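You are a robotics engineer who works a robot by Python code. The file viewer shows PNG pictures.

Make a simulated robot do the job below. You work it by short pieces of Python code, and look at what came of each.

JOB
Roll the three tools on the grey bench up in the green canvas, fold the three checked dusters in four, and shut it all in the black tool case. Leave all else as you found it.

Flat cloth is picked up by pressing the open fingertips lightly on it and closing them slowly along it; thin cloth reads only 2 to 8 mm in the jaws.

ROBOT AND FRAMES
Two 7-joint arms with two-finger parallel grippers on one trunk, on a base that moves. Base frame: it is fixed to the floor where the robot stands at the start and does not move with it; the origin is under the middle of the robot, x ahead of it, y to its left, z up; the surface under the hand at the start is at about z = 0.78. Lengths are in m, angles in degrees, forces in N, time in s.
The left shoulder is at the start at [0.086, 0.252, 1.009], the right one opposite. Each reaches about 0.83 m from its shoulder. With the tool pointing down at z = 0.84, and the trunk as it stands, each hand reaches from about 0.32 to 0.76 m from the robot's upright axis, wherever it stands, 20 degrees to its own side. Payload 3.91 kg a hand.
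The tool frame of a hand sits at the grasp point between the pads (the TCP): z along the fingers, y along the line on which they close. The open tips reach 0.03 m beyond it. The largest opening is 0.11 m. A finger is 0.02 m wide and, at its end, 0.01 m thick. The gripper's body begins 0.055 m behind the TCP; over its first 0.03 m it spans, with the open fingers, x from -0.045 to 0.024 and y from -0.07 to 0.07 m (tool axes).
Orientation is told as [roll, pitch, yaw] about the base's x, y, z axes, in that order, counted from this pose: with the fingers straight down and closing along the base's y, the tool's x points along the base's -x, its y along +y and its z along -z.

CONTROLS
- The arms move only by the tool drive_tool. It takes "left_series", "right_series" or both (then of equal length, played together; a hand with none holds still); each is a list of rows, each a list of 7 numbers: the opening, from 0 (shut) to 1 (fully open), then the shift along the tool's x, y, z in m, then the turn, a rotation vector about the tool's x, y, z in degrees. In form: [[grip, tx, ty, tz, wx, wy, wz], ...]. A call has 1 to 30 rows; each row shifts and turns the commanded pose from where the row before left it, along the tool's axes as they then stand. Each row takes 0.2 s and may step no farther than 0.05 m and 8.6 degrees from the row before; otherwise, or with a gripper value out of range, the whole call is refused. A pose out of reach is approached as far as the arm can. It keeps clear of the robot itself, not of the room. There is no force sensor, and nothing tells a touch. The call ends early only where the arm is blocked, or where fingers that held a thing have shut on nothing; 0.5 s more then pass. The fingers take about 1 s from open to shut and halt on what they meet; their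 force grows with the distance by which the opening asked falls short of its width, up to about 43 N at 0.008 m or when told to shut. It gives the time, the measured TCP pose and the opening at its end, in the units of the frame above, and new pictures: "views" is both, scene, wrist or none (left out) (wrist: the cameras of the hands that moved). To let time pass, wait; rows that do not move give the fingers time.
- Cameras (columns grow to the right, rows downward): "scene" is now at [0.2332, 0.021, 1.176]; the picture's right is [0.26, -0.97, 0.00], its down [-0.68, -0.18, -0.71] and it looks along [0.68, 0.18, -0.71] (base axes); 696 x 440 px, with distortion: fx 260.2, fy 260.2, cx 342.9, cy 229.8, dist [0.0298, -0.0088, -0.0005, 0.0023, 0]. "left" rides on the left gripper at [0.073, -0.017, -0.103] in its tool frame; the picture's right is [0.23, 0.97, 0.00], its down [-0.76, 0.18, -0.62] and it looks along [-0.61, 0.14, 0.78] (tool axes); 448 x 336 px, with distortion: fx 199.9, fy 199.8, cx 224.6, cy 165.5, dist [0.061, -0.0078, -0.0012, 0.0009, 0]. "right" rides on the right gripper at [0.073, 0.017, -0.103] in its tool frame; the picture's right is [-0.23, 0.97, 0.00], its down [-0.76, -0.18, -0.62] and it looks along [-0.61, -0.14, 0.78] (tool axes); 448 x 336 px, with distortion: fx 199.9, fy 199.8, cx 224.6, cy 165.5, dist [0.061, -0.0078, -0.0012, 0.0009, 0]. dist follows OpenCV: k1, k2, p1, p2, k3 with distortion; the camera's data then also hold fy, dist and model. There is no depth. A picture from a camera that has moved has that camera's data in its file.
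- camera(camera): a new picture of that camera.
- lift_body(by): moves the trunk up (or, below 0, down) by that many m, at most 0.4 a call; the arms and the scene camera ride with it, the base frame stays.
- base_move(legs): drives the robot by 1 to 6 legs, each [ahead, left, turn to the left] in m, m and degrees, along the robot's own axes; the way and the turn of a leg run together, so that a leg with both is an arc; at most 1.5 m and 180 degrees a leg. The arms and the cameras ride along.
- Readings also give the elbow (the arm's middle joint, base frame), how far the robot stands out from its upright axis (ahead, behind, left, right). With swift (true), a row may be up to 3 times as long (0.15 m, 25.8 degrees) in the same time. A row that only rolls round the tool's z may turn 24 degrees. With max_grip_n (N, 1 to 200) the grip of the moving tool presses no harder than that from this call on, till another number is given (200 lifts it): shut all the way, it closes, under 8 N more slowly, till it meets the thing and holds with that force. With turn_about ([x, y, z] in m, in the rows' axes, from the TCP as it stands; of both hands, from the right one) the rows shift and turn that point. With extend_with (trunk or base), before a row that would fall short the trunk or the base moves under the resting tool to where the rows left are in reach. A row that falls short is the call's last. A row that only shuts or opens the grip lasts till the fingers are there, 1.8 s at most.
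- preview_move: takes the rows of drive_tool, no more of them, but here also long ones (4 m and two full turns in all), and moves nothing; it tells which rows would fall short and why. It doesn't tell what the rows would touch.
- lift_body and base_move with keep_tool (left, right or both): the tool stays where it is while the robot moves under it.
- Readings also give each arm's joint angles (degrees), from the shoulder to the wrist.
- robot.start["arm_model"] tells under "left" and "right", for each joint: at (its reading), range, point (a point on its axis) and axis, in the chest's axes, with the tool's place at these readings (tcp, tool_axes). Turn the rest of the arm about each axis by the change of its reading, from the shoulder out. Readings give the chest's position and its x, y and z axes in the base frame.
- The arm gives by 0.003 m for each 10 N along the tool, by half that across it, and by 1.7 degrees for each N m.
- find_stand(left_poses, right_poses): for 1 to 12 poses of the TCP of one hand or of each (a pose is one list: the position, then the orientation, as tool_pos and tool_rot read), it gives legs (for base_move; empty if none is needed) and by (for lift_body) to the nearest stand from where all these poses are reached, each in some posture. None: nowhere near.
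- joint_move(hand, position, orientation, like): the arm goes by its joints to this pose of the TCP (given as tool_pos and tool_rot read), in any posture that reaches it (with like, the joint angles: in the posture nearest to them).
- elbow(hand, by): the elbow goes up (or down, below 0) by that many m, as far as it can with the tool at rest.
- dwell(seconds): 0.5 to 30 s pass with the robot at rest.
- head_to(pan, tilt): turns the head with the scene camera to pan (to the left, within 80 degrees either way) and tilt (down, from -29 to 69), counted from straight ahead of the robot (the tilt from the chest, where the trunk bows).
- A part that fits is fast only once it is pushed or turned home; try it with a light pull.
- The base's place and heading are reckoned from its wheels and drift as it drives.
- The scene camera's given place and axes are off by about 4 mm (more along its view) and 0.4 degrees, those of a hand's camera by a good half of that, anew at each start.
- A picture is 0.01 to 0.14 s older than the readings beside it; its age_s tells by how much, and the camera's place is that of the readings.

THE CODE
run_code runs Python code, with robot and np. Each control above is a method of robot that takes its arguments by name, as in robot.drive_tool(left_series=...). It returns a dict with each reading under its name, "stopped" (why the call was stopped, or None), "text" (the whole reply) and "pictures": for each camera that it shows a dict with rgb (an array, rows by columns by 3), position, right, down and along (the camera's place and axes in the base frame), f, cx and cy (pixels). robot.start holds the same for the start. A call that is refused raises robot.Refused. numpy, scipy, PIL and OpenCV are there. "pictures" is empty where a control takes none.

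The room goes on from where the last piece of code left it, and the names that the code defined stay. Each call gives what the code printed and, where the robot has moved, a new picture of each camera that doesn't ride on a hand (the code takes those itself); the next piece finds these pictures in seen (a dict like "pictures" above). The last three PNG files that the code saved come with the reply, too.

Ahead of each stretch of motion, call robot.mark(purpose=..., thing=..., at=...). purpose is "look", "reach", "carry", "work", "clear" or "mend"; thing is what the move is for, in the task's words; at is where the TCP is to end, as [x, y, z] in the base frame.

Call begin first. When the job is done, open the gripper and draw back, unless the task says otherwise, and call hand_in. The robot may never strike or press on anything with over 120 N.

Request:
begin()

```text
The code runs in /workdir/runs/start0.
time: 0.0
left_tool_pos: [0.4821, 0.349, 0.9501]
left_tool_rot: [-0.3, -0.4, 0.0]
left_finger_gap: 0.11
left_joint angles: [152.1, 63.9, -100.8, 107.5, -74.8, 98.8, -136.2]
left_elbow: [0.243, 0.5379, 1.0831]
right_tool_pos: [0.4946, -0.0856, 0.9915]
right_tool_rot: [0.5, -0.2, 0.2]
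right_finger_gap: 0.11
right_joint angles: [146.4, 25.4, -87.8, 96.2, -69.6, 98.3, -107.4]
right_elbow: [0.3779, -0.3669, 1.124]
trunk travel left (down, up): [-0.269, 0.245]
robot x, y, heading: [-0.0029, 0.0026, 0.0]
stands out: [0.54, 0.32, 0.61, 0.43]
chest position: [0.0695, -0.0, 1.0209]
chest axes: [[0.8169, 0.0, -0.5768], [0.0, 1.0, 0.0], [0.5768, 0.0, 0.8169]]
head pan, tilt: [14.8, 44.9]
at 0 s; pictures: scene
```

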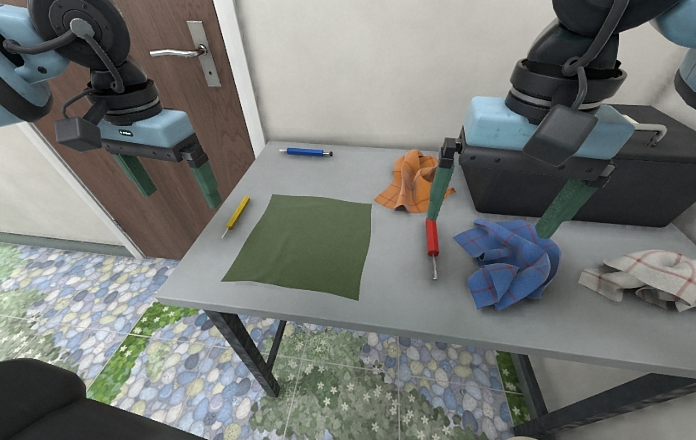

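```python
import json
from PIL import Image
print({k:(v if k not in('pictures',) else list(v.keys())) for k,v in robot.start.items()})
for c in ['scene','left','right']:
    r=robot.camera(camera=c)
    p=r['pictures'][c]
    print(c,{k:v for k,v in p.items() if k!='rgb'})
    Image.fromarray(p['rgb']).resize((p['rgb'].shape[1]*2,p['rgb'].shape[0]*2),Image.LANCZOS).save(c+'.png')
```

```text
{'stopped': None, 'text': 'time: 0.0\nleft_tool_pos: [0.4821, 0.349, 0.9501]\nleft_tool_rot: [-0.3, -0.4, 0.0]\nleft_finger_gap: 0.11\nleft_joint angles: [152.1, 63.9, -100.8, 107.5, -74.8, 98.8, -136.2]\nleft_elbow: [0.243, 0.5379, 1.0831]\nright_tool_pos: [0.4946, -0.0856, 0.9915]\nright_tool_rot: [0.5, -0.2, 0.2]\nright_finger_gap: 0.11\nright_joint angles: [146.4, 25.4, -87.8, 96.2, -69.6, 98.3, -107.4]\nright_elbow: [0.3779, -0.3669, 1.124]\ntrunk travel left (down, up): [-0.269, 0.245]\nrobot x, y, heading: [-0.0029, 0.0026, 0.0]\nstands out: [0.54, 0.32, 0.61, 0.43]\nchest position: [0.0695, -0.0, 1.0209]\nchest axes: [[0.8169, 0.0, -0.5768], [0.0, 1.0, 0.0], [0.5768, 0.0, 0.8169]]\nhead pan, tilt: [14.8, 44.9]', 'time': 0.0, 'left_tool_pos': [0.4821, 0.349, 0.9501], 'left_tool_rot': [-0.3, -0.4, 0.0], 'left_finger_gap': 0.11, 'left_joint angles': [152.1, 63.9, -100.8, 107.5, -74.8, 98.8, -136.2], 'left_elbow': [0.243, 0.5379, 1.0831], 'right_tool_pos': [0.4946, -0.0856, 0.9915], 'right_tool_rot': [0.5, -0.2, 0.2], 'right_finger_gap': 0.11, 'right_joint angles': [146.4, 25.4, -87.8, 96.2, -69.6, 98.3, -107.4], 'right_elbow': [0.3779, -0.3669, 1.124], 'trunk travel left (down, up)': [-0.269, 0.245], 'robot x, y, heading': [-0.0029, 0.0026, 0.0], 'stands out': [0.54, 0.32, 0.61, 0.43], 'chest position': [0.0695, -0.0, 1.0209], 'chest axes': [[0.8169, 0.0, -0.5768], [0.0, 1.0, 0.0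], [0.5768, 0.0, 0.8169]], 'head pan, tilt': [14.8, 44.9], 'pictures': ['scene', 'right', 'left'], 'arm_model': {'left': {'at': [152.13, 63.85, -100.8, 107.49, -74.81, 98.82, -136.23], 'range': [[-66.0, 170.0], [-23.0, 147.0], [-147.0, 147.0], [2.0, 144.0], [-164.0, 164.0], [-115.0, 115.0], [-172.0, 172.0]], 'point': [[0.02, 0.182, 0.0], [0.02, 0.252, 0.0], [0.0406, 0.3416, 0.0389], [0.1059, 0.5378, 0.1504], [0.1651, 0.4924, 0.2211], [0.2673, 0.3498, 0.3345], [0.2993, 0.3496, 0.2898]], 'axis': [[0.0, -1.0, 0.0], [-0.884, 0.0, 0.4674], [-0.206, -0.8977, -0.3896], [0.7897, 0.0826, -0.6079], [-0.4892, 0.6827, -0.5427], [0.5642, 0.7223, 0.4], [-0.5822, 0.0045, 0.813]], 'slides': [False, False, False, False, False, False, False], 'tcp': [0.3779, 0.349, 0.1801], 'tool_axes': [[-0.813, -0.0002, -0.5823], [0.0024, 1.0, -0.0038], [0.5822, -0.0045, -0.813]]}, 'right': {'at': [146.44, 25.35, -87.84, 96.17, -69.59, 98.28, -107.41], 'range': [[-66.0, 170.0], [-23.0, 147.0], [-147.0, 147.0], [2.0, 144.0], [-164.0, 164.0], [-115.0, 115.0], [-172.0, 172.0]], 'point': [[0.02, -0.182, 0.0], [0.02, -0.252, 0.0], [0.0699, -0.2948, 0.0752], [0.1924, -0.3674, 0.2619], [0.2227, -0.2845, 0.3145], [0.2541, -0.0873, 0.376], [0.286, -0.0868, 0.3312]], 'axis': [[0.0, -1.0, 0.0], [0.8333, 0.0, -0.5528], [0.4996, -0.4282, 0.753], [-0.8416, -0.0341, 0.539], [0.1502, 0.9439, 0.2942], [-0.7797, 0.2961, -0.5517], [0.5799, 0.0091, -0.8147]], 'slides': [False, False, False, False, False, False, False], 'tcp': [0.3643, -0.0856, 0.2212], 'tool_axes': [[-0.8147, -0.0033, -0.5799], [-0.008, 1.0, 0.0055], [0.5799, 0.0091, -0.8147]]}}}
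scene {'position': array([0.2332, 0.021 , 1.176 ]), 'right': array([ 0.2557, -0.9668,  0.    ]), 'down': array([-0.6825, -0.1805, -0.7083]), 'along': array([ 0.6847,  0.1811, -0.7059]), 'f': 260.2, 'cx': 342.9, 'cy': 229.8, 'fy': 260.2, 'dist': array([ 0.0298, -0.0088, -0.0005,  0.0023,  0.    ]), 'model': 'radial', 'age_s': 0.029}
left {'position': array([0.4091, 0.3321, 1.0526]), 'right': array([-0.2279,  0.9737, -0.0059]), 'down': array([0.7566, 0.1809, 0.6284]), 'along': array([ 0.6129,  0.1387, -0.7779]), 'f': 199.9, 'cx': 224.6, 'cy': 165.5, 'fy': 199.8, 'dist': array([ 0.061 , -0.0078, -0.0012,  0.0009,  0.    ]), 'model': 'radial', 'age_s': 0.033}
right {'position': array([ 0.4211, -0.0704,  1.0943]), 'right': array([0.2235, 0.9747, 0.0101]), 'down': array([ 0.7592, -0.1805,  0.6252]), 'along': array([ 0.6113, -0.132 , -0.7804]), 'f': 199.9, 'cx': 224.6, 'cy': 165.5, 'fy': 199.8, 'dist': array([ 0.061 , -0.0078, -0.0012,  0.0009,  0.    ]), 'model': 'radial', 'age_s': 0.02}
at 0 s; pictures: scene.png, left.png, right.png
```

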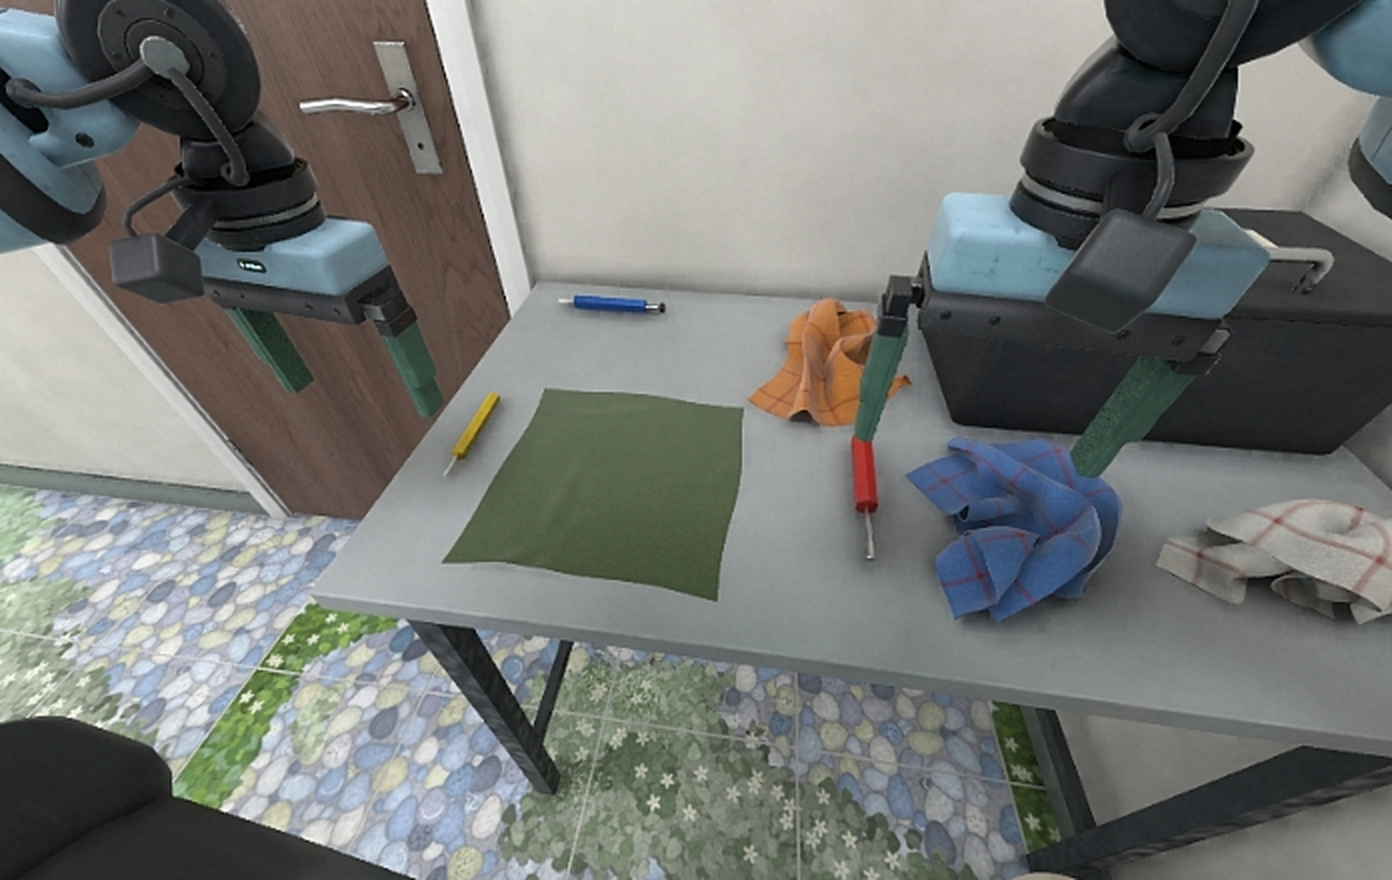

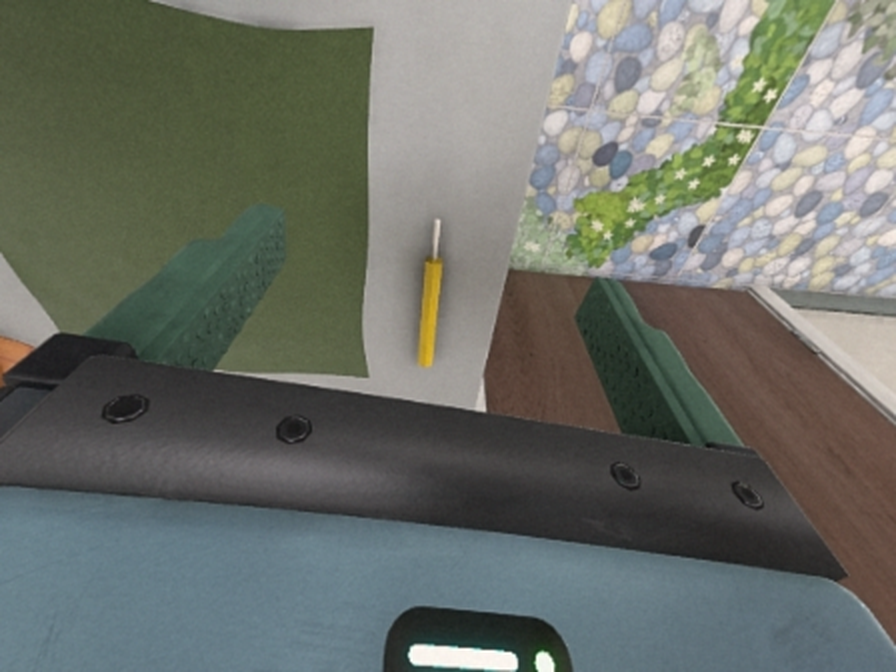

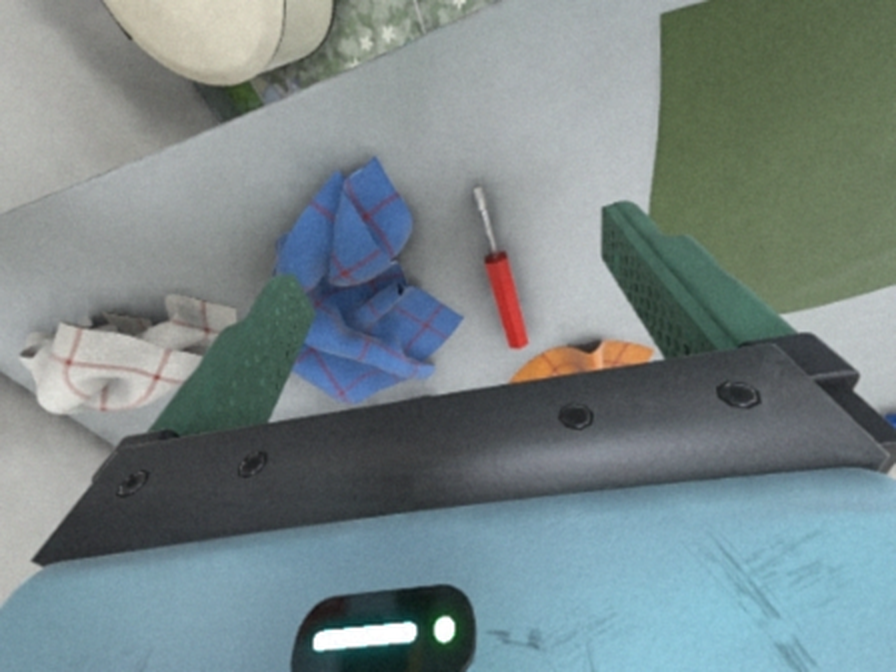

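```python
import cv2
from scipy.spatial.transform import Rotation as Rot
np.set_printoptions(precision=4,suppress=True)
def Kd(p):
    return np.array([[p['f'],0,p['cx']],[0,p.get('fy',p['f']),p['cy']],[0,0,1.]]),np.array(p.get('dist',np.zeros(5)),float)
def Rc(p): return np.array([p['right'],p['down'],p['along']],float).T
def ray(p,u,v):
    K,d=Kd(p)
    x=cv2.undistortPoints(np.array([[[u,v]]],float),K,d)[0,0]
    r=Rc(p)@np.array([x[0],x[1],1.]); return r/np.linalg.norm(r)
def hit(p,u,v,z=0.78):
    r=ray(p,u,v); o=np.array(p['position']); return o+r*(z-o[2])/r[2]
def proj(p,P):
    P=np.atleast_2d(np.array(P,float)); K,d=Kd(p)
    Q=(P-np.array(p['position']))@Rc(p)
    x=Q[:,0]/Q[:,2]; y=Q[:,1]/Q[:,2]; r2=x*x+y*y
    rad=1+d[0]*r2+d[1]*r2*r2+d[4]*r2**3
    xd=x*rad+2*d[2]*x*y+d[3]*(r2+2*x*x); yd=y*rad+d[2]*(r2+2*y*y)+2*d[3]*x*y
    uv=np.stack([K[0,0]*xd+K[0,2],K[1,1]*yd+K[1,2]],1)
    uv[(Q[:,2]<=0.01)|(r2>3.5)]=-1000
    return uv
def tri(obs):
    A=np.zeros((3,3));b=np.zeros(3)
    for p,u,v in obs:
        r=ray(p,u,v);M=np.eye(3)-np.outer(r,r);A+=M;b+=M@np.array(p['position'])
    X=np.linalg.solve(A,b)
    return X,[float(np.linalg.norm(np.cross(ray(p,u,v),X-p['position']))) for p,u,v in obs]
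def top(p,name,xr=(0.25,0.95),yr=(-0.7,0.55),z=0.78,s=1000,grid=0.05,pts=None):
    xs=np.arange(xr[1],xr[0],-1/s); ys=np.arange(yr[1],yr[0],-1/s)
    X,Y=np.meshgrid(xs,ys,indexing='ij')
    uv=proj(p,np.stack([X.ravel(),Y.ravel(),np.full(X.size,z)],1)).astype(np.float32)
    im=cv2.remap(p['rgb'],uv[:,0].reshape(X.shape),uv[:,1].reshape(X.shape),cv2.INTER_CUBIC)
    im=np.ascontiguousarray(im)
    if grid:
        ov=im.copy()
        for x in np.arange(np.ceil(xr[0]/grid)*grid,xr[1],grid):
            r=int(round((xr[1]-x)*s)); cv2.line(ov,(0,r),(im.shape[1],r),(255,255,255),1)
        for y in np.arange(np.ceil(yr[0]/grid)*grid,yr[1],grid):
            c=int(round((yr[1]-y)*s)); cv2.line(ov,(c,0),(c,im.shape[0]),(255,255,255),1)
        im=cv2.addWeighted(ov,0.25,im,0.75,0)
        for x in np.arange(np.ceil(xr[0]/grid)*grid,xr[1],grid):
            r=int(round((xr[1]-x)*s)); cv2.putText(im,'%.2f'%x,(0,r-2),0,0.38,(255,255,0),1)
        for y in np.arange(np.ceil(yr[0]/grid)*grid,yr[1],grid):
            c=int(round((yr[1]-y)*s)); cv2.putText(im,'%.2f'%y,(c-15,10),0,0.38,(255,255,0),1)
    if pts is not None:
        for q in pts: cv2.circle(im,(int((yr[1]-q[1])*s),int((xr[1]-q[0])*s)),4,(255,0,255),1)
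    if name: Image.fromarray(im).save(name)
    return im
def big(p,name,k=2,box=None):
    im=Image.fromarray(p['rgb'])
    if box: im=im.crop(box)
    im.resize((int(im.width*k),int(im.height*k)),Image.LANCZOS).save(name)
def cam(c): return robot.camera(camera=c)['pictures'][c]
S0=cam('scene');L0=cam('left');R0=cam('right')
robot.mark(purpose='look',thing='black tool case and dusters',at=[0.4946,-0.0856,0.9915])
r=robot.head_to(pan=-30,tilt=42)
S1=r['pictures']['scene']
big(S1,'a.png');top(S0,'b.png');top(S1,'c.png')
```

```text
at 2 s; pictures: scene, a.png, b.png, c.png
```

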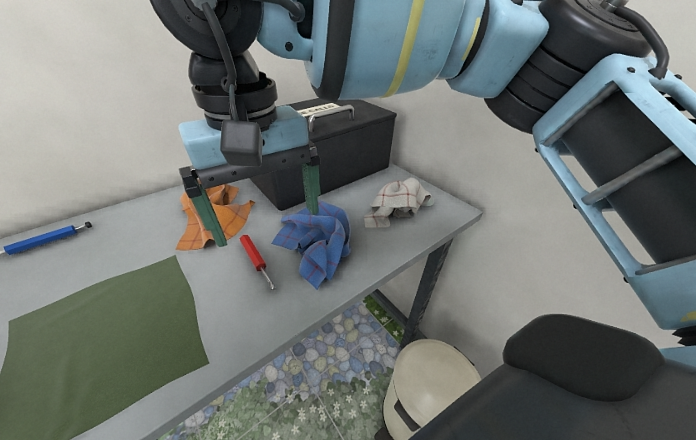

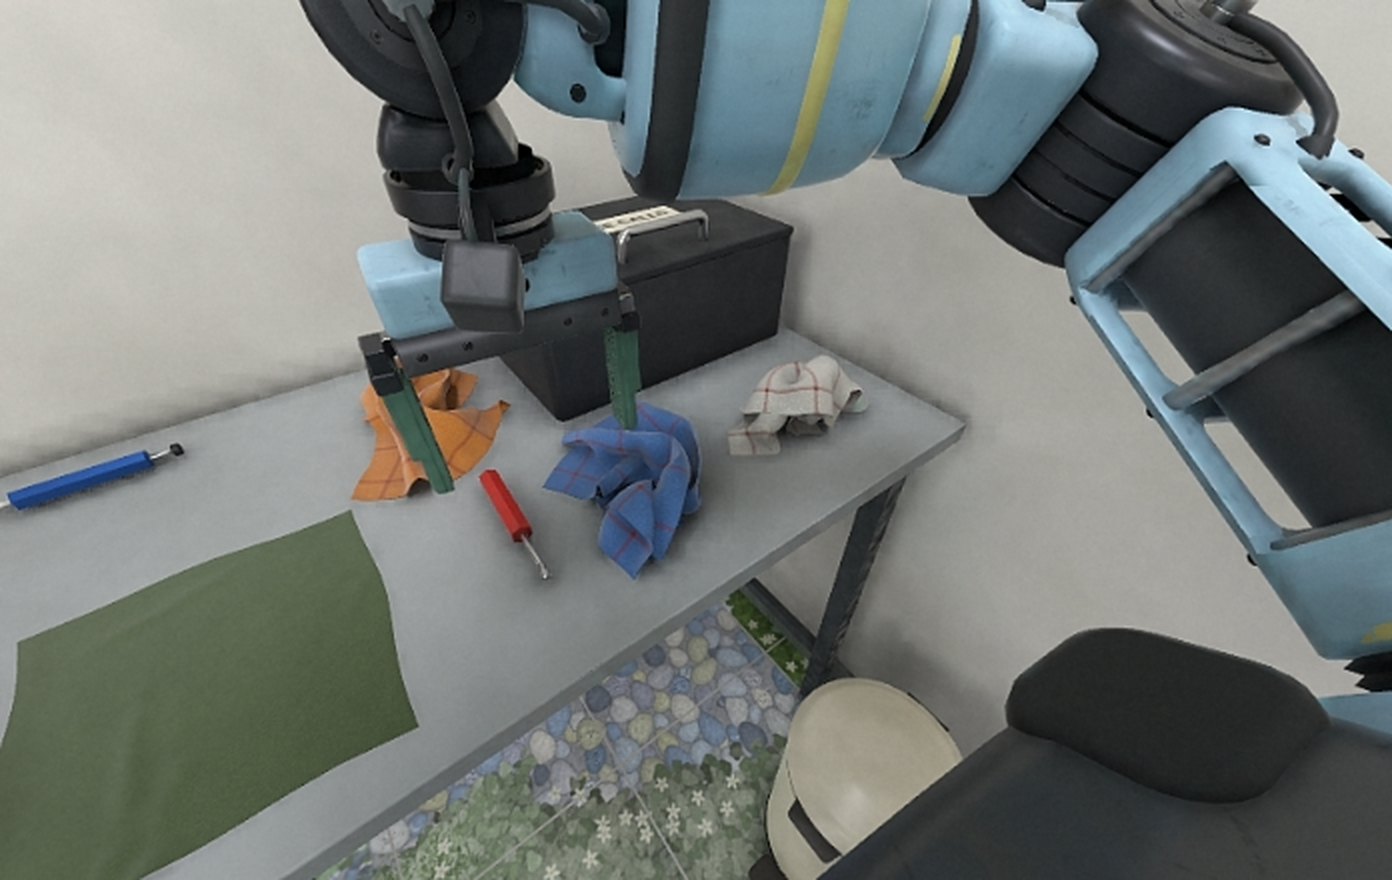

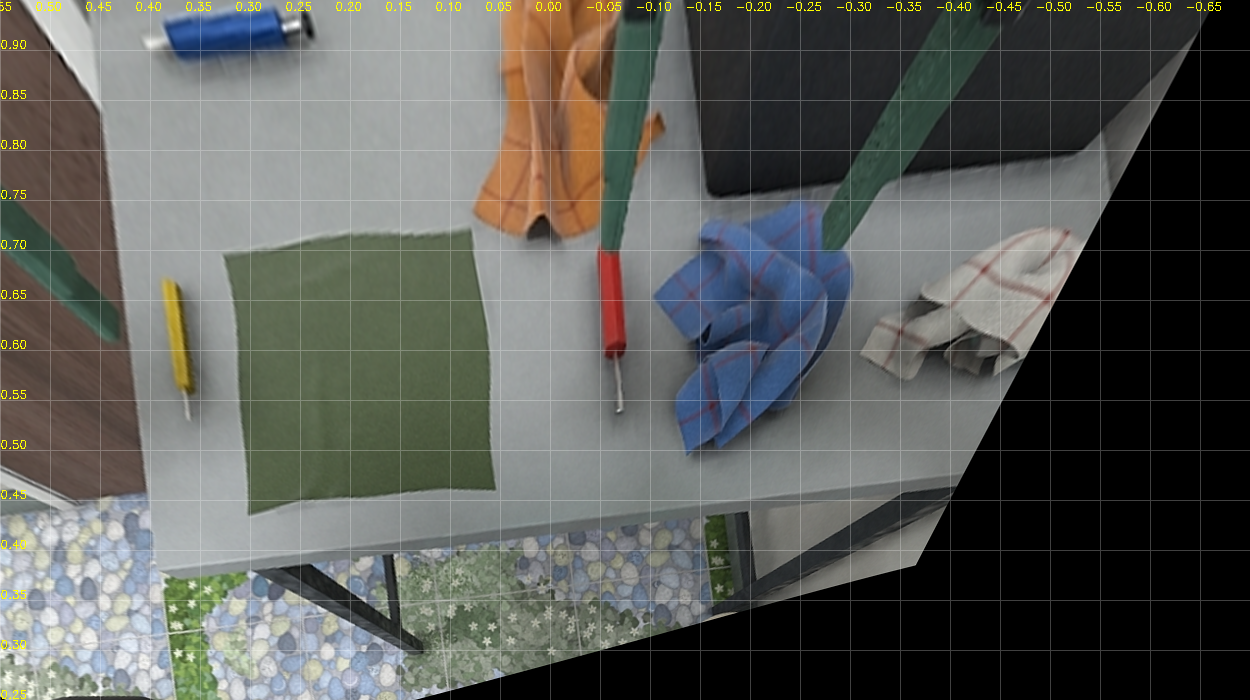

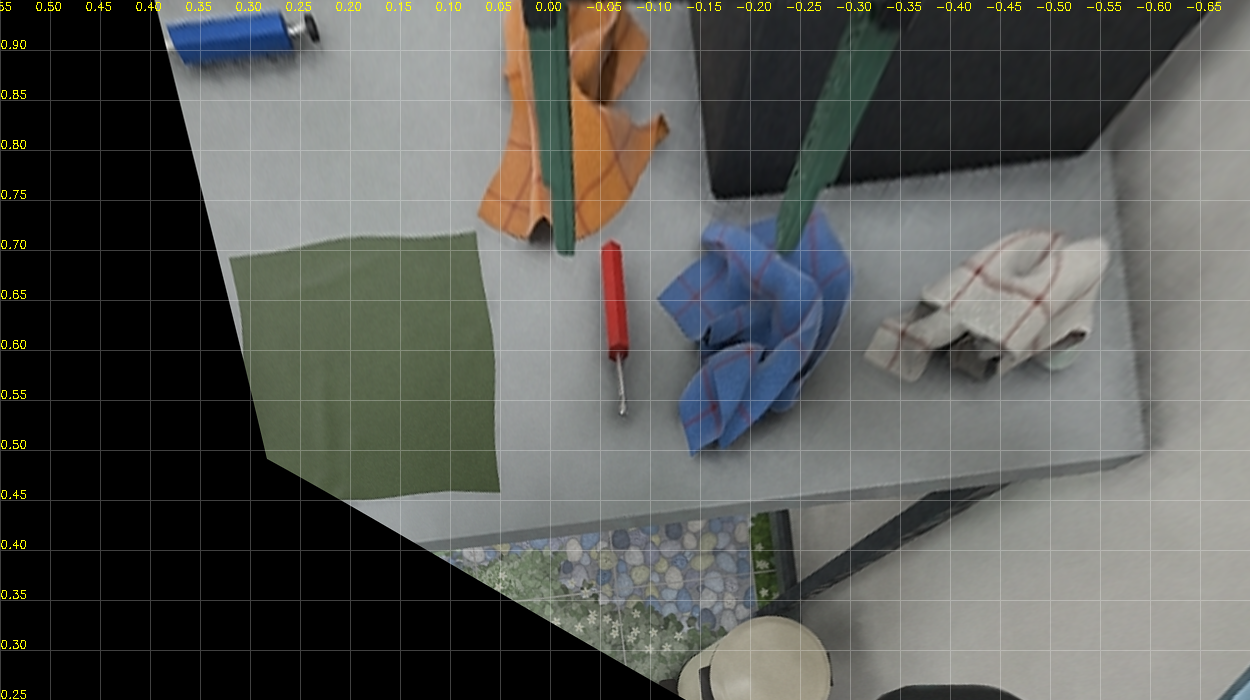

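```python
print(tri([(S0,443/2,562/2),(L0,373/2,28/2)]))
print(tri([(S0,545/2,389/2),(L0,368/2,377/2),(S1,19/2,642/2)]))
print(tri([(S0,718/2,600/2),(R0,661/2,14/2),(S1,418/2,726/2)]))
print(tri([(S0,869/2,558/2),(R0,478/2,187/2),(S1,546/2,578/2)]))
print(tri([(S0,906/2,474/2),(R0,463/2,318/2),(S1,542/2,487/2)]))
for n,(u,v) in dict(nl=(314,594),fl=(537,282)).items(): print(n,hit(S0,u/2,v/2))
print('nr',hit(S1,965/2,424/2))
big(S0,'a.png',5,(440,80,696,250)); big(S1,'b.png',6,(220,80,440,240)); big(S0,'c.png',6,(200,130,460,300))
print(S1['position'])
```

```text
(array([0.4311, 0.2946, 0.788 ]), [0.0005744153767392764, 0.0005744153767393836])
(array([0.6883, 0.3183, 0.7849]), [0.0023139847710772453, 0.0029742555049228204, 0.0027593095354162744])
(array([0.4583, 0.052 , 0.7827]), [0.0016661329331150874, 0.0015195498283844275, 0.003017842697905256])
(array([ 0.5317, -0.0697,  0.7855]), [0.0026685643881904845, 0.0008283360872193235, 0.002166547939517754])
(array([ 0.6613, -0.1075,  0.7717]), [0.0021410314215796725, 0.0005541107745172365, 0.0015917752017489822])
nl [0.3801 0.3869 0.78  ]
fl [0.9511 0.4618 0.78  ]
nr [ 0.4962 -0.593   0.78  ]
[ 0.2268 -0.0422  1.1801]
at 2 s; pictures: a.png, b.png, c.png
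```

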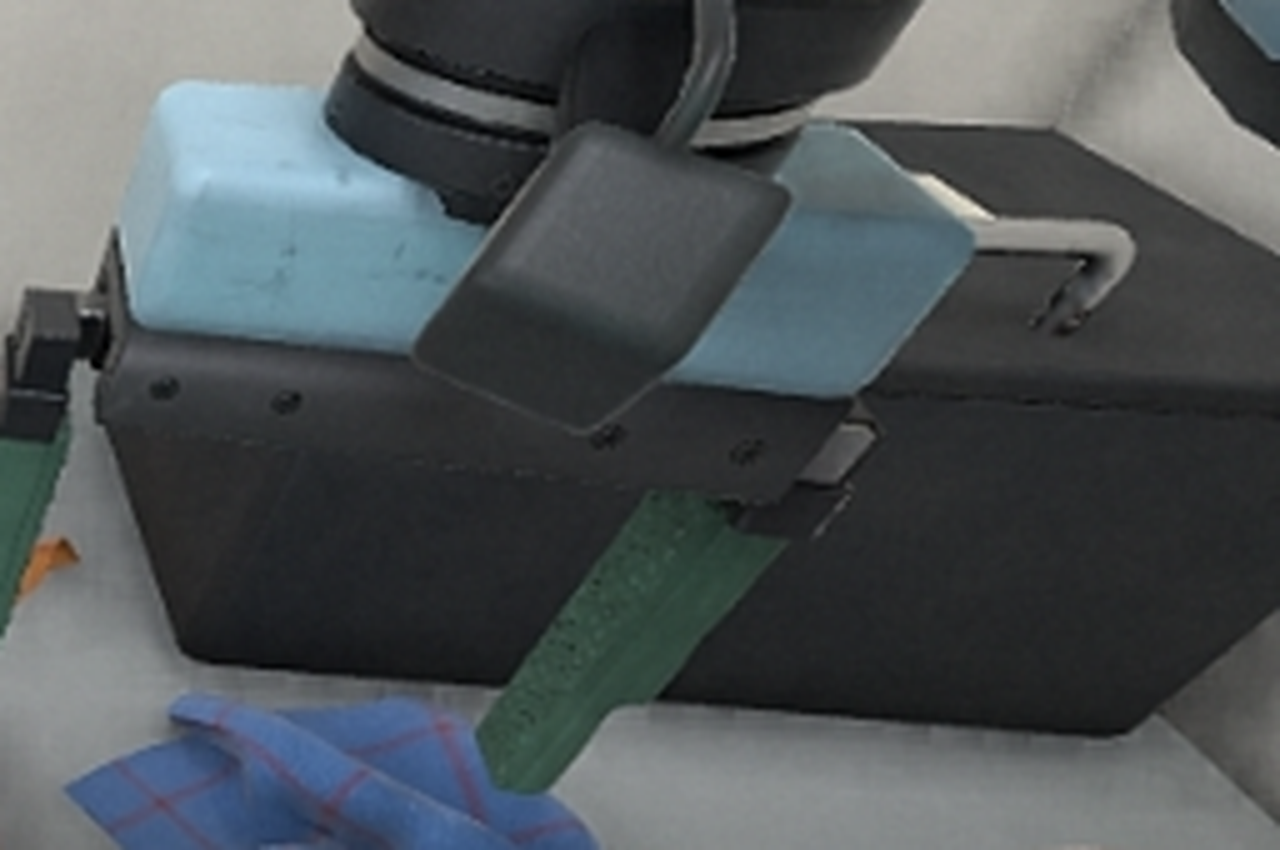

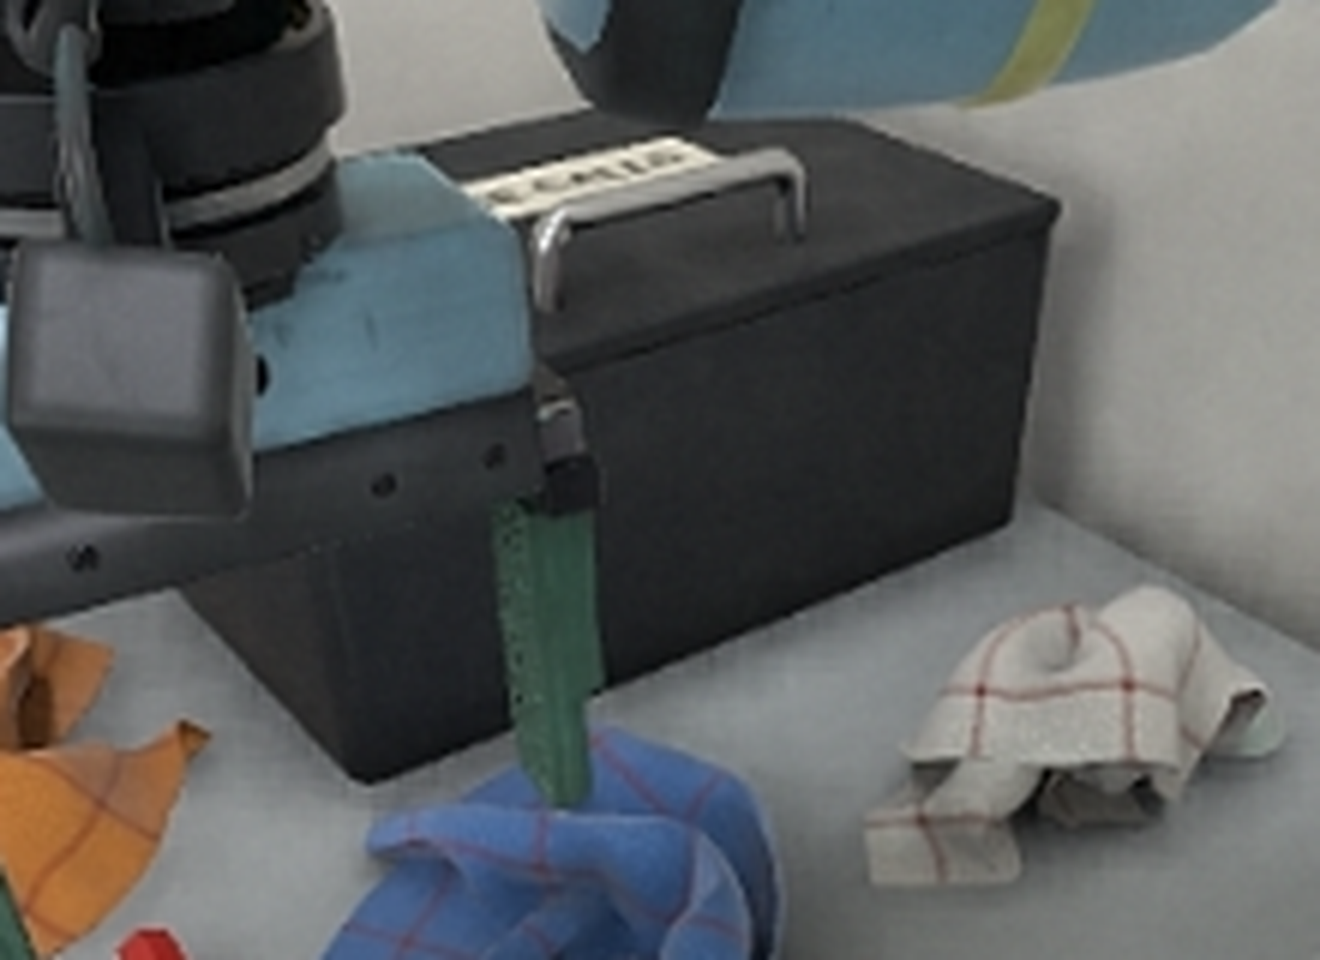

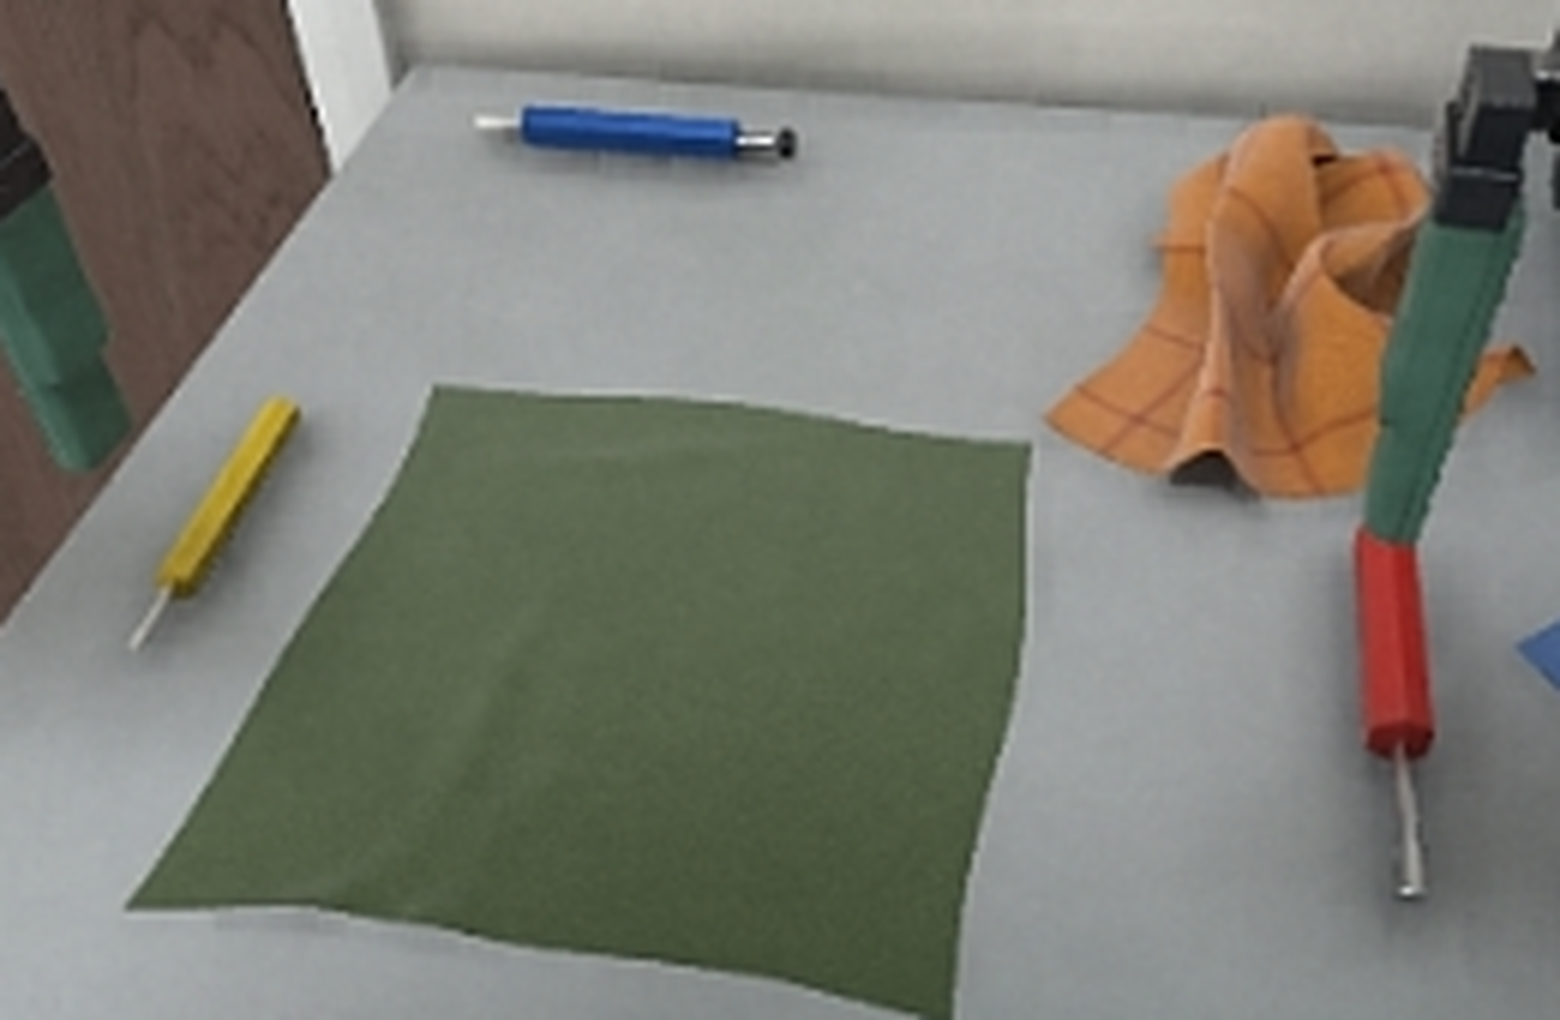

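```python
AM=robot.start['arm_model']
def fk(h,q):
    m=AM[h]; R=np.eye(3); t=np.zeros(3); pts=[];axs=[]
    for i in range(7):
        a=np.array(m['axis'][i]);a=a/np.linalg.norm(a);p=np.array(m['point'][i])
        pts.append(R@p+t);axs.append(R@a)
        Ri=Rot.from_rotvec(a*np.radians(q[i]-m['at'][i])).as_matrix()
        t=t+R@(p-Ri@p); R=R@Ri
    return R@np.array(m['tcp'])+t, R@np.array(m['tool_axes']).T, np.array(pts),np.array(axs)
Rb0=np.diag([-1.,1,-1])
def RPY(r,p,y): return Rot.from_euler('xyz',[r,p,y],degrees=True).as_matrix()@Rb0
def toRPY(R): return Rot.from_matrix(R@Rb0.T).as_euler('xyz',degrees=True)
st=r
C=np.array(st['chest axes']).T; c0=np.array(st['chest position'])
for h in ['left','right']:
    P,R,pts,_=fk(h,st[h+'_joint angles']); print(h,C@P+c0,toRPY(C@R)); print((pts@C.T+c0))
# case measures
pS0=lambda u,v:(S0,440+u/5-0.5,80+v/5-0.5); pS1=lambda u,v:(S1,220+u/6-0.5,80+v/6-0.5)
FL=hit(*pS1(362,785));FR=hit(*pS1(1012,520)); print('FL',FL,hit(*pS0(190,660)),'FR',FR,hit(*pS0(1125,735)))
def onplane(p,u,v,P0,n):
    r_=ray(p,u,v);o=np.array(p['position']);return o+r_*((P0-o)@n)/(r_@n)
e=(FL-FR)/np.linalg.norm(FL-FR); n=np.array([e[1],-e[0],0]); print(e,n)
T=onplane(*pS1(1060,203),FL,n); print('top FR',T)
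print('top BR',hit(*pS1(850,120),z=T[2]),hit(*pS0(1055,128),z=T[2]))
print('handle feet',hit(*pS1(548,305),z=T[2]),hit(*pS1(790,238),z=T[2]),hit(*pS0(1060,322),z=T[2]))
hf=hit(*pS1(790,238),z=T[2]); print('bar',onplane(*pS1(670,183),hf,n))
print('bin',tri([(S1,880/2,770/2),(R0,205/2,10/2)]))
print('legs',hit(S0,545/2,793/2,0),hit(S0,1050/2,868/2,0.1),hit(S1,815/2,690/2,0))
print(robot.find_stand(left_poses=[[0.905,0.31,0.81,0,0,-83]]))
print(robot.find_stand(left_poses=[[0.89,0.31,0.81,0,-30,0]]))
print(robot.find_stand(right_poses=[[0.8,-0.35,0.98,0,0,90],[0.95,-0.33,1.12,0,-70,0]]))
```

```text
left [0.4819 0.3492 0.9498] [-0.2984 -0.3606  0.0769]
[[0.0857 0.182  1.0094]
 [0.0857 0.252  1.0094]
 [0.1249 0.3416 1.0292]
 [0.2425 0.538  1.0825]
 [0.3317 0.4926 1.1061]
 [0.4807 0.3501 1.1397]
 [0.481  0.3499 1.0847]]
right [ 0.4946 -0.0859  0.9914] [ 0.5398 -0.2003  0.1725]
[[ 0.0857 -0.182   1.0094]
 [ 0.0857 -0.252   1.0094]
 [ 0.1699 -0.2949  1.0419]
 [ 0.3776 -0.3677  1.1236]
 [ 0.4327 -0.2848  1.1492]
 [ 0.4939 -0.0876  1.1814]
 [ 0.4941 -0.0871  1.1264]]
FL [ 0.7527 -0.1635  0.78  ] [ 0.7536 -0.1606  0.78  ] FR [ 0.7978 -0.5353  0.78  ] [ 0.8    -0.5317  0.78  ]
[-0.1206  0.9927  0.    ] [0.9927 0.1206 0.    ]
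top FR [ 0.7983 -0.5392  0.9368]
top BR [ 0.9515 -0.5248  0.9368] [ 1.0538 -0.5122  0.9368]
handle feet [ 0.8079 -0.2883  0.9368] [ 0.8231 -0.4109  0.9368] [ 0.8301 -0.4136  0.9368]
bar [ 0.8156 -0.3489  0.9713]
bin (array([ 0.3427, -0.5212,  0.0911]), [0.004483878877628313, 0.004483878877628508])
legs [0.4195 0.3534 0.    ] [ 0.5221 -0.5095  0.1   ] [ 0.541  -0.5597  0.    ]
{'stopped': None, 'text': 'legs: [[0.225, 0.075, 0.0], [0.0, 0.0, -30.0]]\nby: 0.0', 'legs': [[0.225, 0.075, 0.0], [0.0, 0.0, -30.0]], 'by': 0.0, 'pictures': {}}
{'stopped': None, 'text': 'legs: [[0.225, 0.075, 0.0]]\nby: 0.0', 'legs': [[0.225, 0.075, 0.0]], 'by': 0.0, 'pictures': {}}
{'stopped': None, 'text': 'legs: [[0.225, 0.075, 0.0], [0.0, 0.0, 15.0]]\nby: 0.0', 'legs': [[0.225, 0.075, 0.0], [0.0, 0.0, 15.0]], 'by': 0.0, 'pictures': {}}
at 2 s; pictures: scene
```

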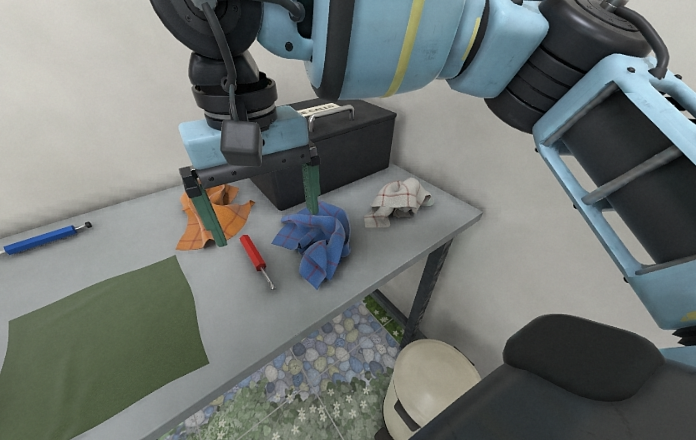

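```python
O=np.array([0.380,0.387,0]); N=np.array([0.9929,0.119,0]); E=np.array([-0.119,0.9929,0])
def uv(P): P=np.array(P); return np.array([(P-O)@N,(P-O)@E,P[2]])
for u,v in [(0,490),(250,513),(300,519),(355,523)]: print('floor/wall',uv(hit(S0,u/2,v/2,0)))
for u,v in [(537,282),(790,298)]: print('back edge',uv(hit(S0,u/2,v/2)))
for u,v in [(0,475),(360,372),(790,330),(965,424)]: print('edges',uv(hit(S1,u/2,v/2)))
print('case',uv(FL),uv(FR),uv([1.0538,-0.5122,0.9368]))
for z in (0.2,0.3,0.4):
    print(z,[uv(hit(S1,u/2,v/2,z))[:2] for u,v in [(795,730),(860,680),(955,760)]], [uv(hit(R0,u/2,v/2,z))[:2] for u,v in [(125,20),(220,85),(282,20)]])
LIM={h:np.array(AM[h]['range']) for h in AM}
def ik(h,P,R,q0,C_=None,c_=None,it=150):
    C_=C if C_ is None else C_; c_=c0 if c_ is None else c_
    Pc=C_.T@(np.array(P)-c_); Rc_=C_.T@R; q=np.array(q0,float); lo,hi=LIM[h].T
    for k in range(it):
        p,r_,pts,ax=fk(h,q)
        e_=np.r_[Pc-p,0.25*Rot.from_matrix(Rc_@r_.T).as_rotvec()]
        if np.linalg.norm(e_)<3e-4: break
        J=np.vstack([np.cross(ax,p-pts).T,0.25*ax.T])
        for _ in range(3):
            dq=np.degrees(J.T@np.linalg.solve(J@J.T+4e-4*np.eye(6),e_))
            bad=((q>=hi-2)&(dq>0))|((q<=lo+2)&(dq<0))
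            if not bad.any(): break
            J[:,bad]=0
        dq*=min(1,12/max(1e-9,abs(dq).max())); q=np.clip(q+dq,lo+2,hi-2)
    return q,np.linalg.norm(e_)
QL=st['left_joint angles'];QR=st['right_joint angles']
for ub,vb in [(-0.27,-0.40),(-0.24,-0.40),(-0.21,-0.40)]:
    print('stand',ub,vb)
    for nm,h,u,v,z,rpy in [('blue','left',0.502,-0.138,0.81,(0,0,-90)),('blue t','left',0.497,-0.138,0.81,(15,0,-90)),('blue+90','left',0.502,-0.138,0.81,(0,0,90)),
        ('handle','right',0.344,-0.783,0.985,(0,0,90)),('lid open','right',0.57,-0.783,1.16,(0,0,90)),('lid open b','right',0.55,-0.783,1.15,(0,-70,0)),('in case','right',0.43,-0.85,0.83,(0,0,0)),('in case90','right',0.43,-0.8,0.83,(0,0,90)),
        ('near edge R','right',0.06,-0.29,0.81,(0,0,90)),('near edge L','left',0.06,-0.16,0.81,(0,0,-90)),('far edge R','right',0.29,-0.29,0.81,(0,0,90)),('far edge L','left',0.29,-0.16,0.81,(0,0,-90))]:
        q,er=ik(h,[u-ub,v-vb,z],RPY(*rpy),QL if h=='left' else QR); print('  ',nm,np.round(q),round(er,4))
```

```text
floor/wall [0.5674 1.8215 0.    ]
floor/wall [0.5896 1.0282 0.    ]
floor/wall [0.5888 0.8736 0.    ]
floor/wall [0.5965 0.7118 0.    ]
back edge [0.576  0.0063 0.78  ]
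back edge [ 0.5789 -0.4015  0.78  ]
edges [ 0.5805 -0.0581  0.78  ]
edges [ 0.5709 -0.4182  0.78  ]
edges [ 0.2976 -0.9877  0.78  ]
edges [-0.0013 -0.9868  0.78  ]
case [ 0.3045 -0.5909  0.78  ] [ 0.3051 -0.9654  0.78  ] [ 0.562  -0.973   0.9368]
0.2 [array([-0.0227, -0.7842]), array([-0.0327, -0.9485]), array([-0.2164, -0.9674])] [array([-0.1606, -0.9809]), array([-0.0367, -0.8957]), array([-0.0791, -0.7315])]
0.3 [array([-0.0411, -0.7458]), array([-0.0501, -0.8934]), array([-0.2151, -0.9103])] [array([-0.1442, -0.9226]), array([-0.0341, -0.8469]), array([-0.0718, -0.701 ])]
0.4 [array([-0.0595, -0.7074]), array([-0.0675, -0.8382]), array([-0.2137, -0.8532])] [array([-0.1278, -0.8642]), array([-0.0315, -0.7981]), array([-0.0645, -0.6705])]
stand -0.27 -0.4
   blue [ 148.   23. -145.   88. -113.   33. -170.] 0.1998
   blue t [ 148.   24. -145.   86. -121.   31. -170.] 0.1433
   blue+90 [ 127.    9. -107.   18.  -73.   83.  -82.] 0.036
   handle [ 131.   50.  -71.  110.  -89.  113. -170.] 0.2445
   lid open [ 168.   30. -145.   79. -116.   32. -170.] 0.3379
   lid open b [ 143.   36.  -84.   49. -109.   44. -161.] 0.0001
   in case [ 127.   39.  -93.   45.  -90.   87. -170.] 0.0302
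   in case90 [ 152.   41. -145.   99. -123.   42. -170.] 0.2128
   near edge R [ 129.   -6.  -94.  105.  -88.   85. -159.] 0.0
   near edge L [ 168.   31. -145.  142.  -89.   51. -170.] 0.0592
   far edge R [ 137.   -3. -106.   81.  -88.   71. -170.] 0.0953
   far edge L [ 161.   29. -145.  120. -102.   46. -170.] 0.1185
stand -0.24 -0.4
   blue [ 150.   24. -145.   93. -112.   36. -170.] 0.1886
   blue t [ 150.   26. -145.   91. -120.   34. -170.] 0.1329
   blue+90 [ 127.    8. -107.   16.  -74.   86.  -83.] 0.0114
   handle [ 132.   52.  -71.  114.  -87.  113. -170.] 0.231
   lid open [ 168.   30. -145.   81. -115.   33. -170.] 0.3329
   lid open b [ 144.   43.  -85.   62. -113.   47. -153.] 0.0
   in case [ 127.   43.  -91.   51.  -90.   89. -170.] 0.0136
   in case90 [ 154.   42. -145.  104. -121.   46. -170.] 0.2057
   near edge R [ 129.   -8.  -94.  109.  -88.   84. -153.] 0.0001
   near edge L [ 101.   47.  -65.  142.  -88.  113. -170.] 0.0661
   far edge R [ 135.   -2. -104.   84.  -88.   75. -170.] 0.0801
   far edge L [ 163.   30. -145.  124. -101.   48. -170.] 0.1078
stand -0.21 -0.4
   blue [ 152.   26. -145.   97. -111.   38. -170.] 0.1777
   blue t [ 152.   27. -145.   97. -119.   36. -170.] 0.1228
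   blue+90 [ 130.   18. -107.   37.  -75.   84.  -72.] 0.0001
   handle [ 132.   54.  -71.  118.  -84.  113. -170.] 0.2179
   lid open [ 146.   36.  -70.   76.  -90.  113. -170.] 0.3495
   lid open b [ 145.   48.  -86.   72. -116.   49. -148.] 0.0001
   in case [ 129.   47.  -96.   58.  -86.   89. -169.] 0.0001
   in case90 [ 156.   44. -145.  109. -119.   50. -170.] 0.1988
   near edge R [ 130.  -10.  -94.  112.  -88.   83. -148.] 0.0001
   near edge L [ 100.   47.  -65.  142.  -86.  113. -170.] 0.0793
   far edge R [ 134.   -2. -101.   86.  -88.   78. -170.] 0.0644
   far edge L [ 164.   32. -145.  128. -100.   49. -170.] 0.097
at 2 s; pictures: none, as the robot has not moved
```

```python
robot.mark(purpose='look',thing='floor between the bench leg and the bin',at=[0.4946,-0.0856,0.9915])
r=robot.head_to(pan=0,tilt=69)
S2=r['pictures']['scene']; print(S2['position'],S2['along'])
big(S2,'a.png'); top(S2,'b.png',xr=(-0.1,0.9),yr=(-0.8,0.7),z=0.05,s=800,grid=0.1); top(S2,'c.png',xr=(-0.1,0.9),yr=(-0.8,0.7),z=0.25,s=800,grid=0.1)
```

```text
[0.2101 0.     1.1468] [ 0.3633 -0.0002 -0.9317]
at 3 s; pictures: scene, a.png, b.png, c.png
```

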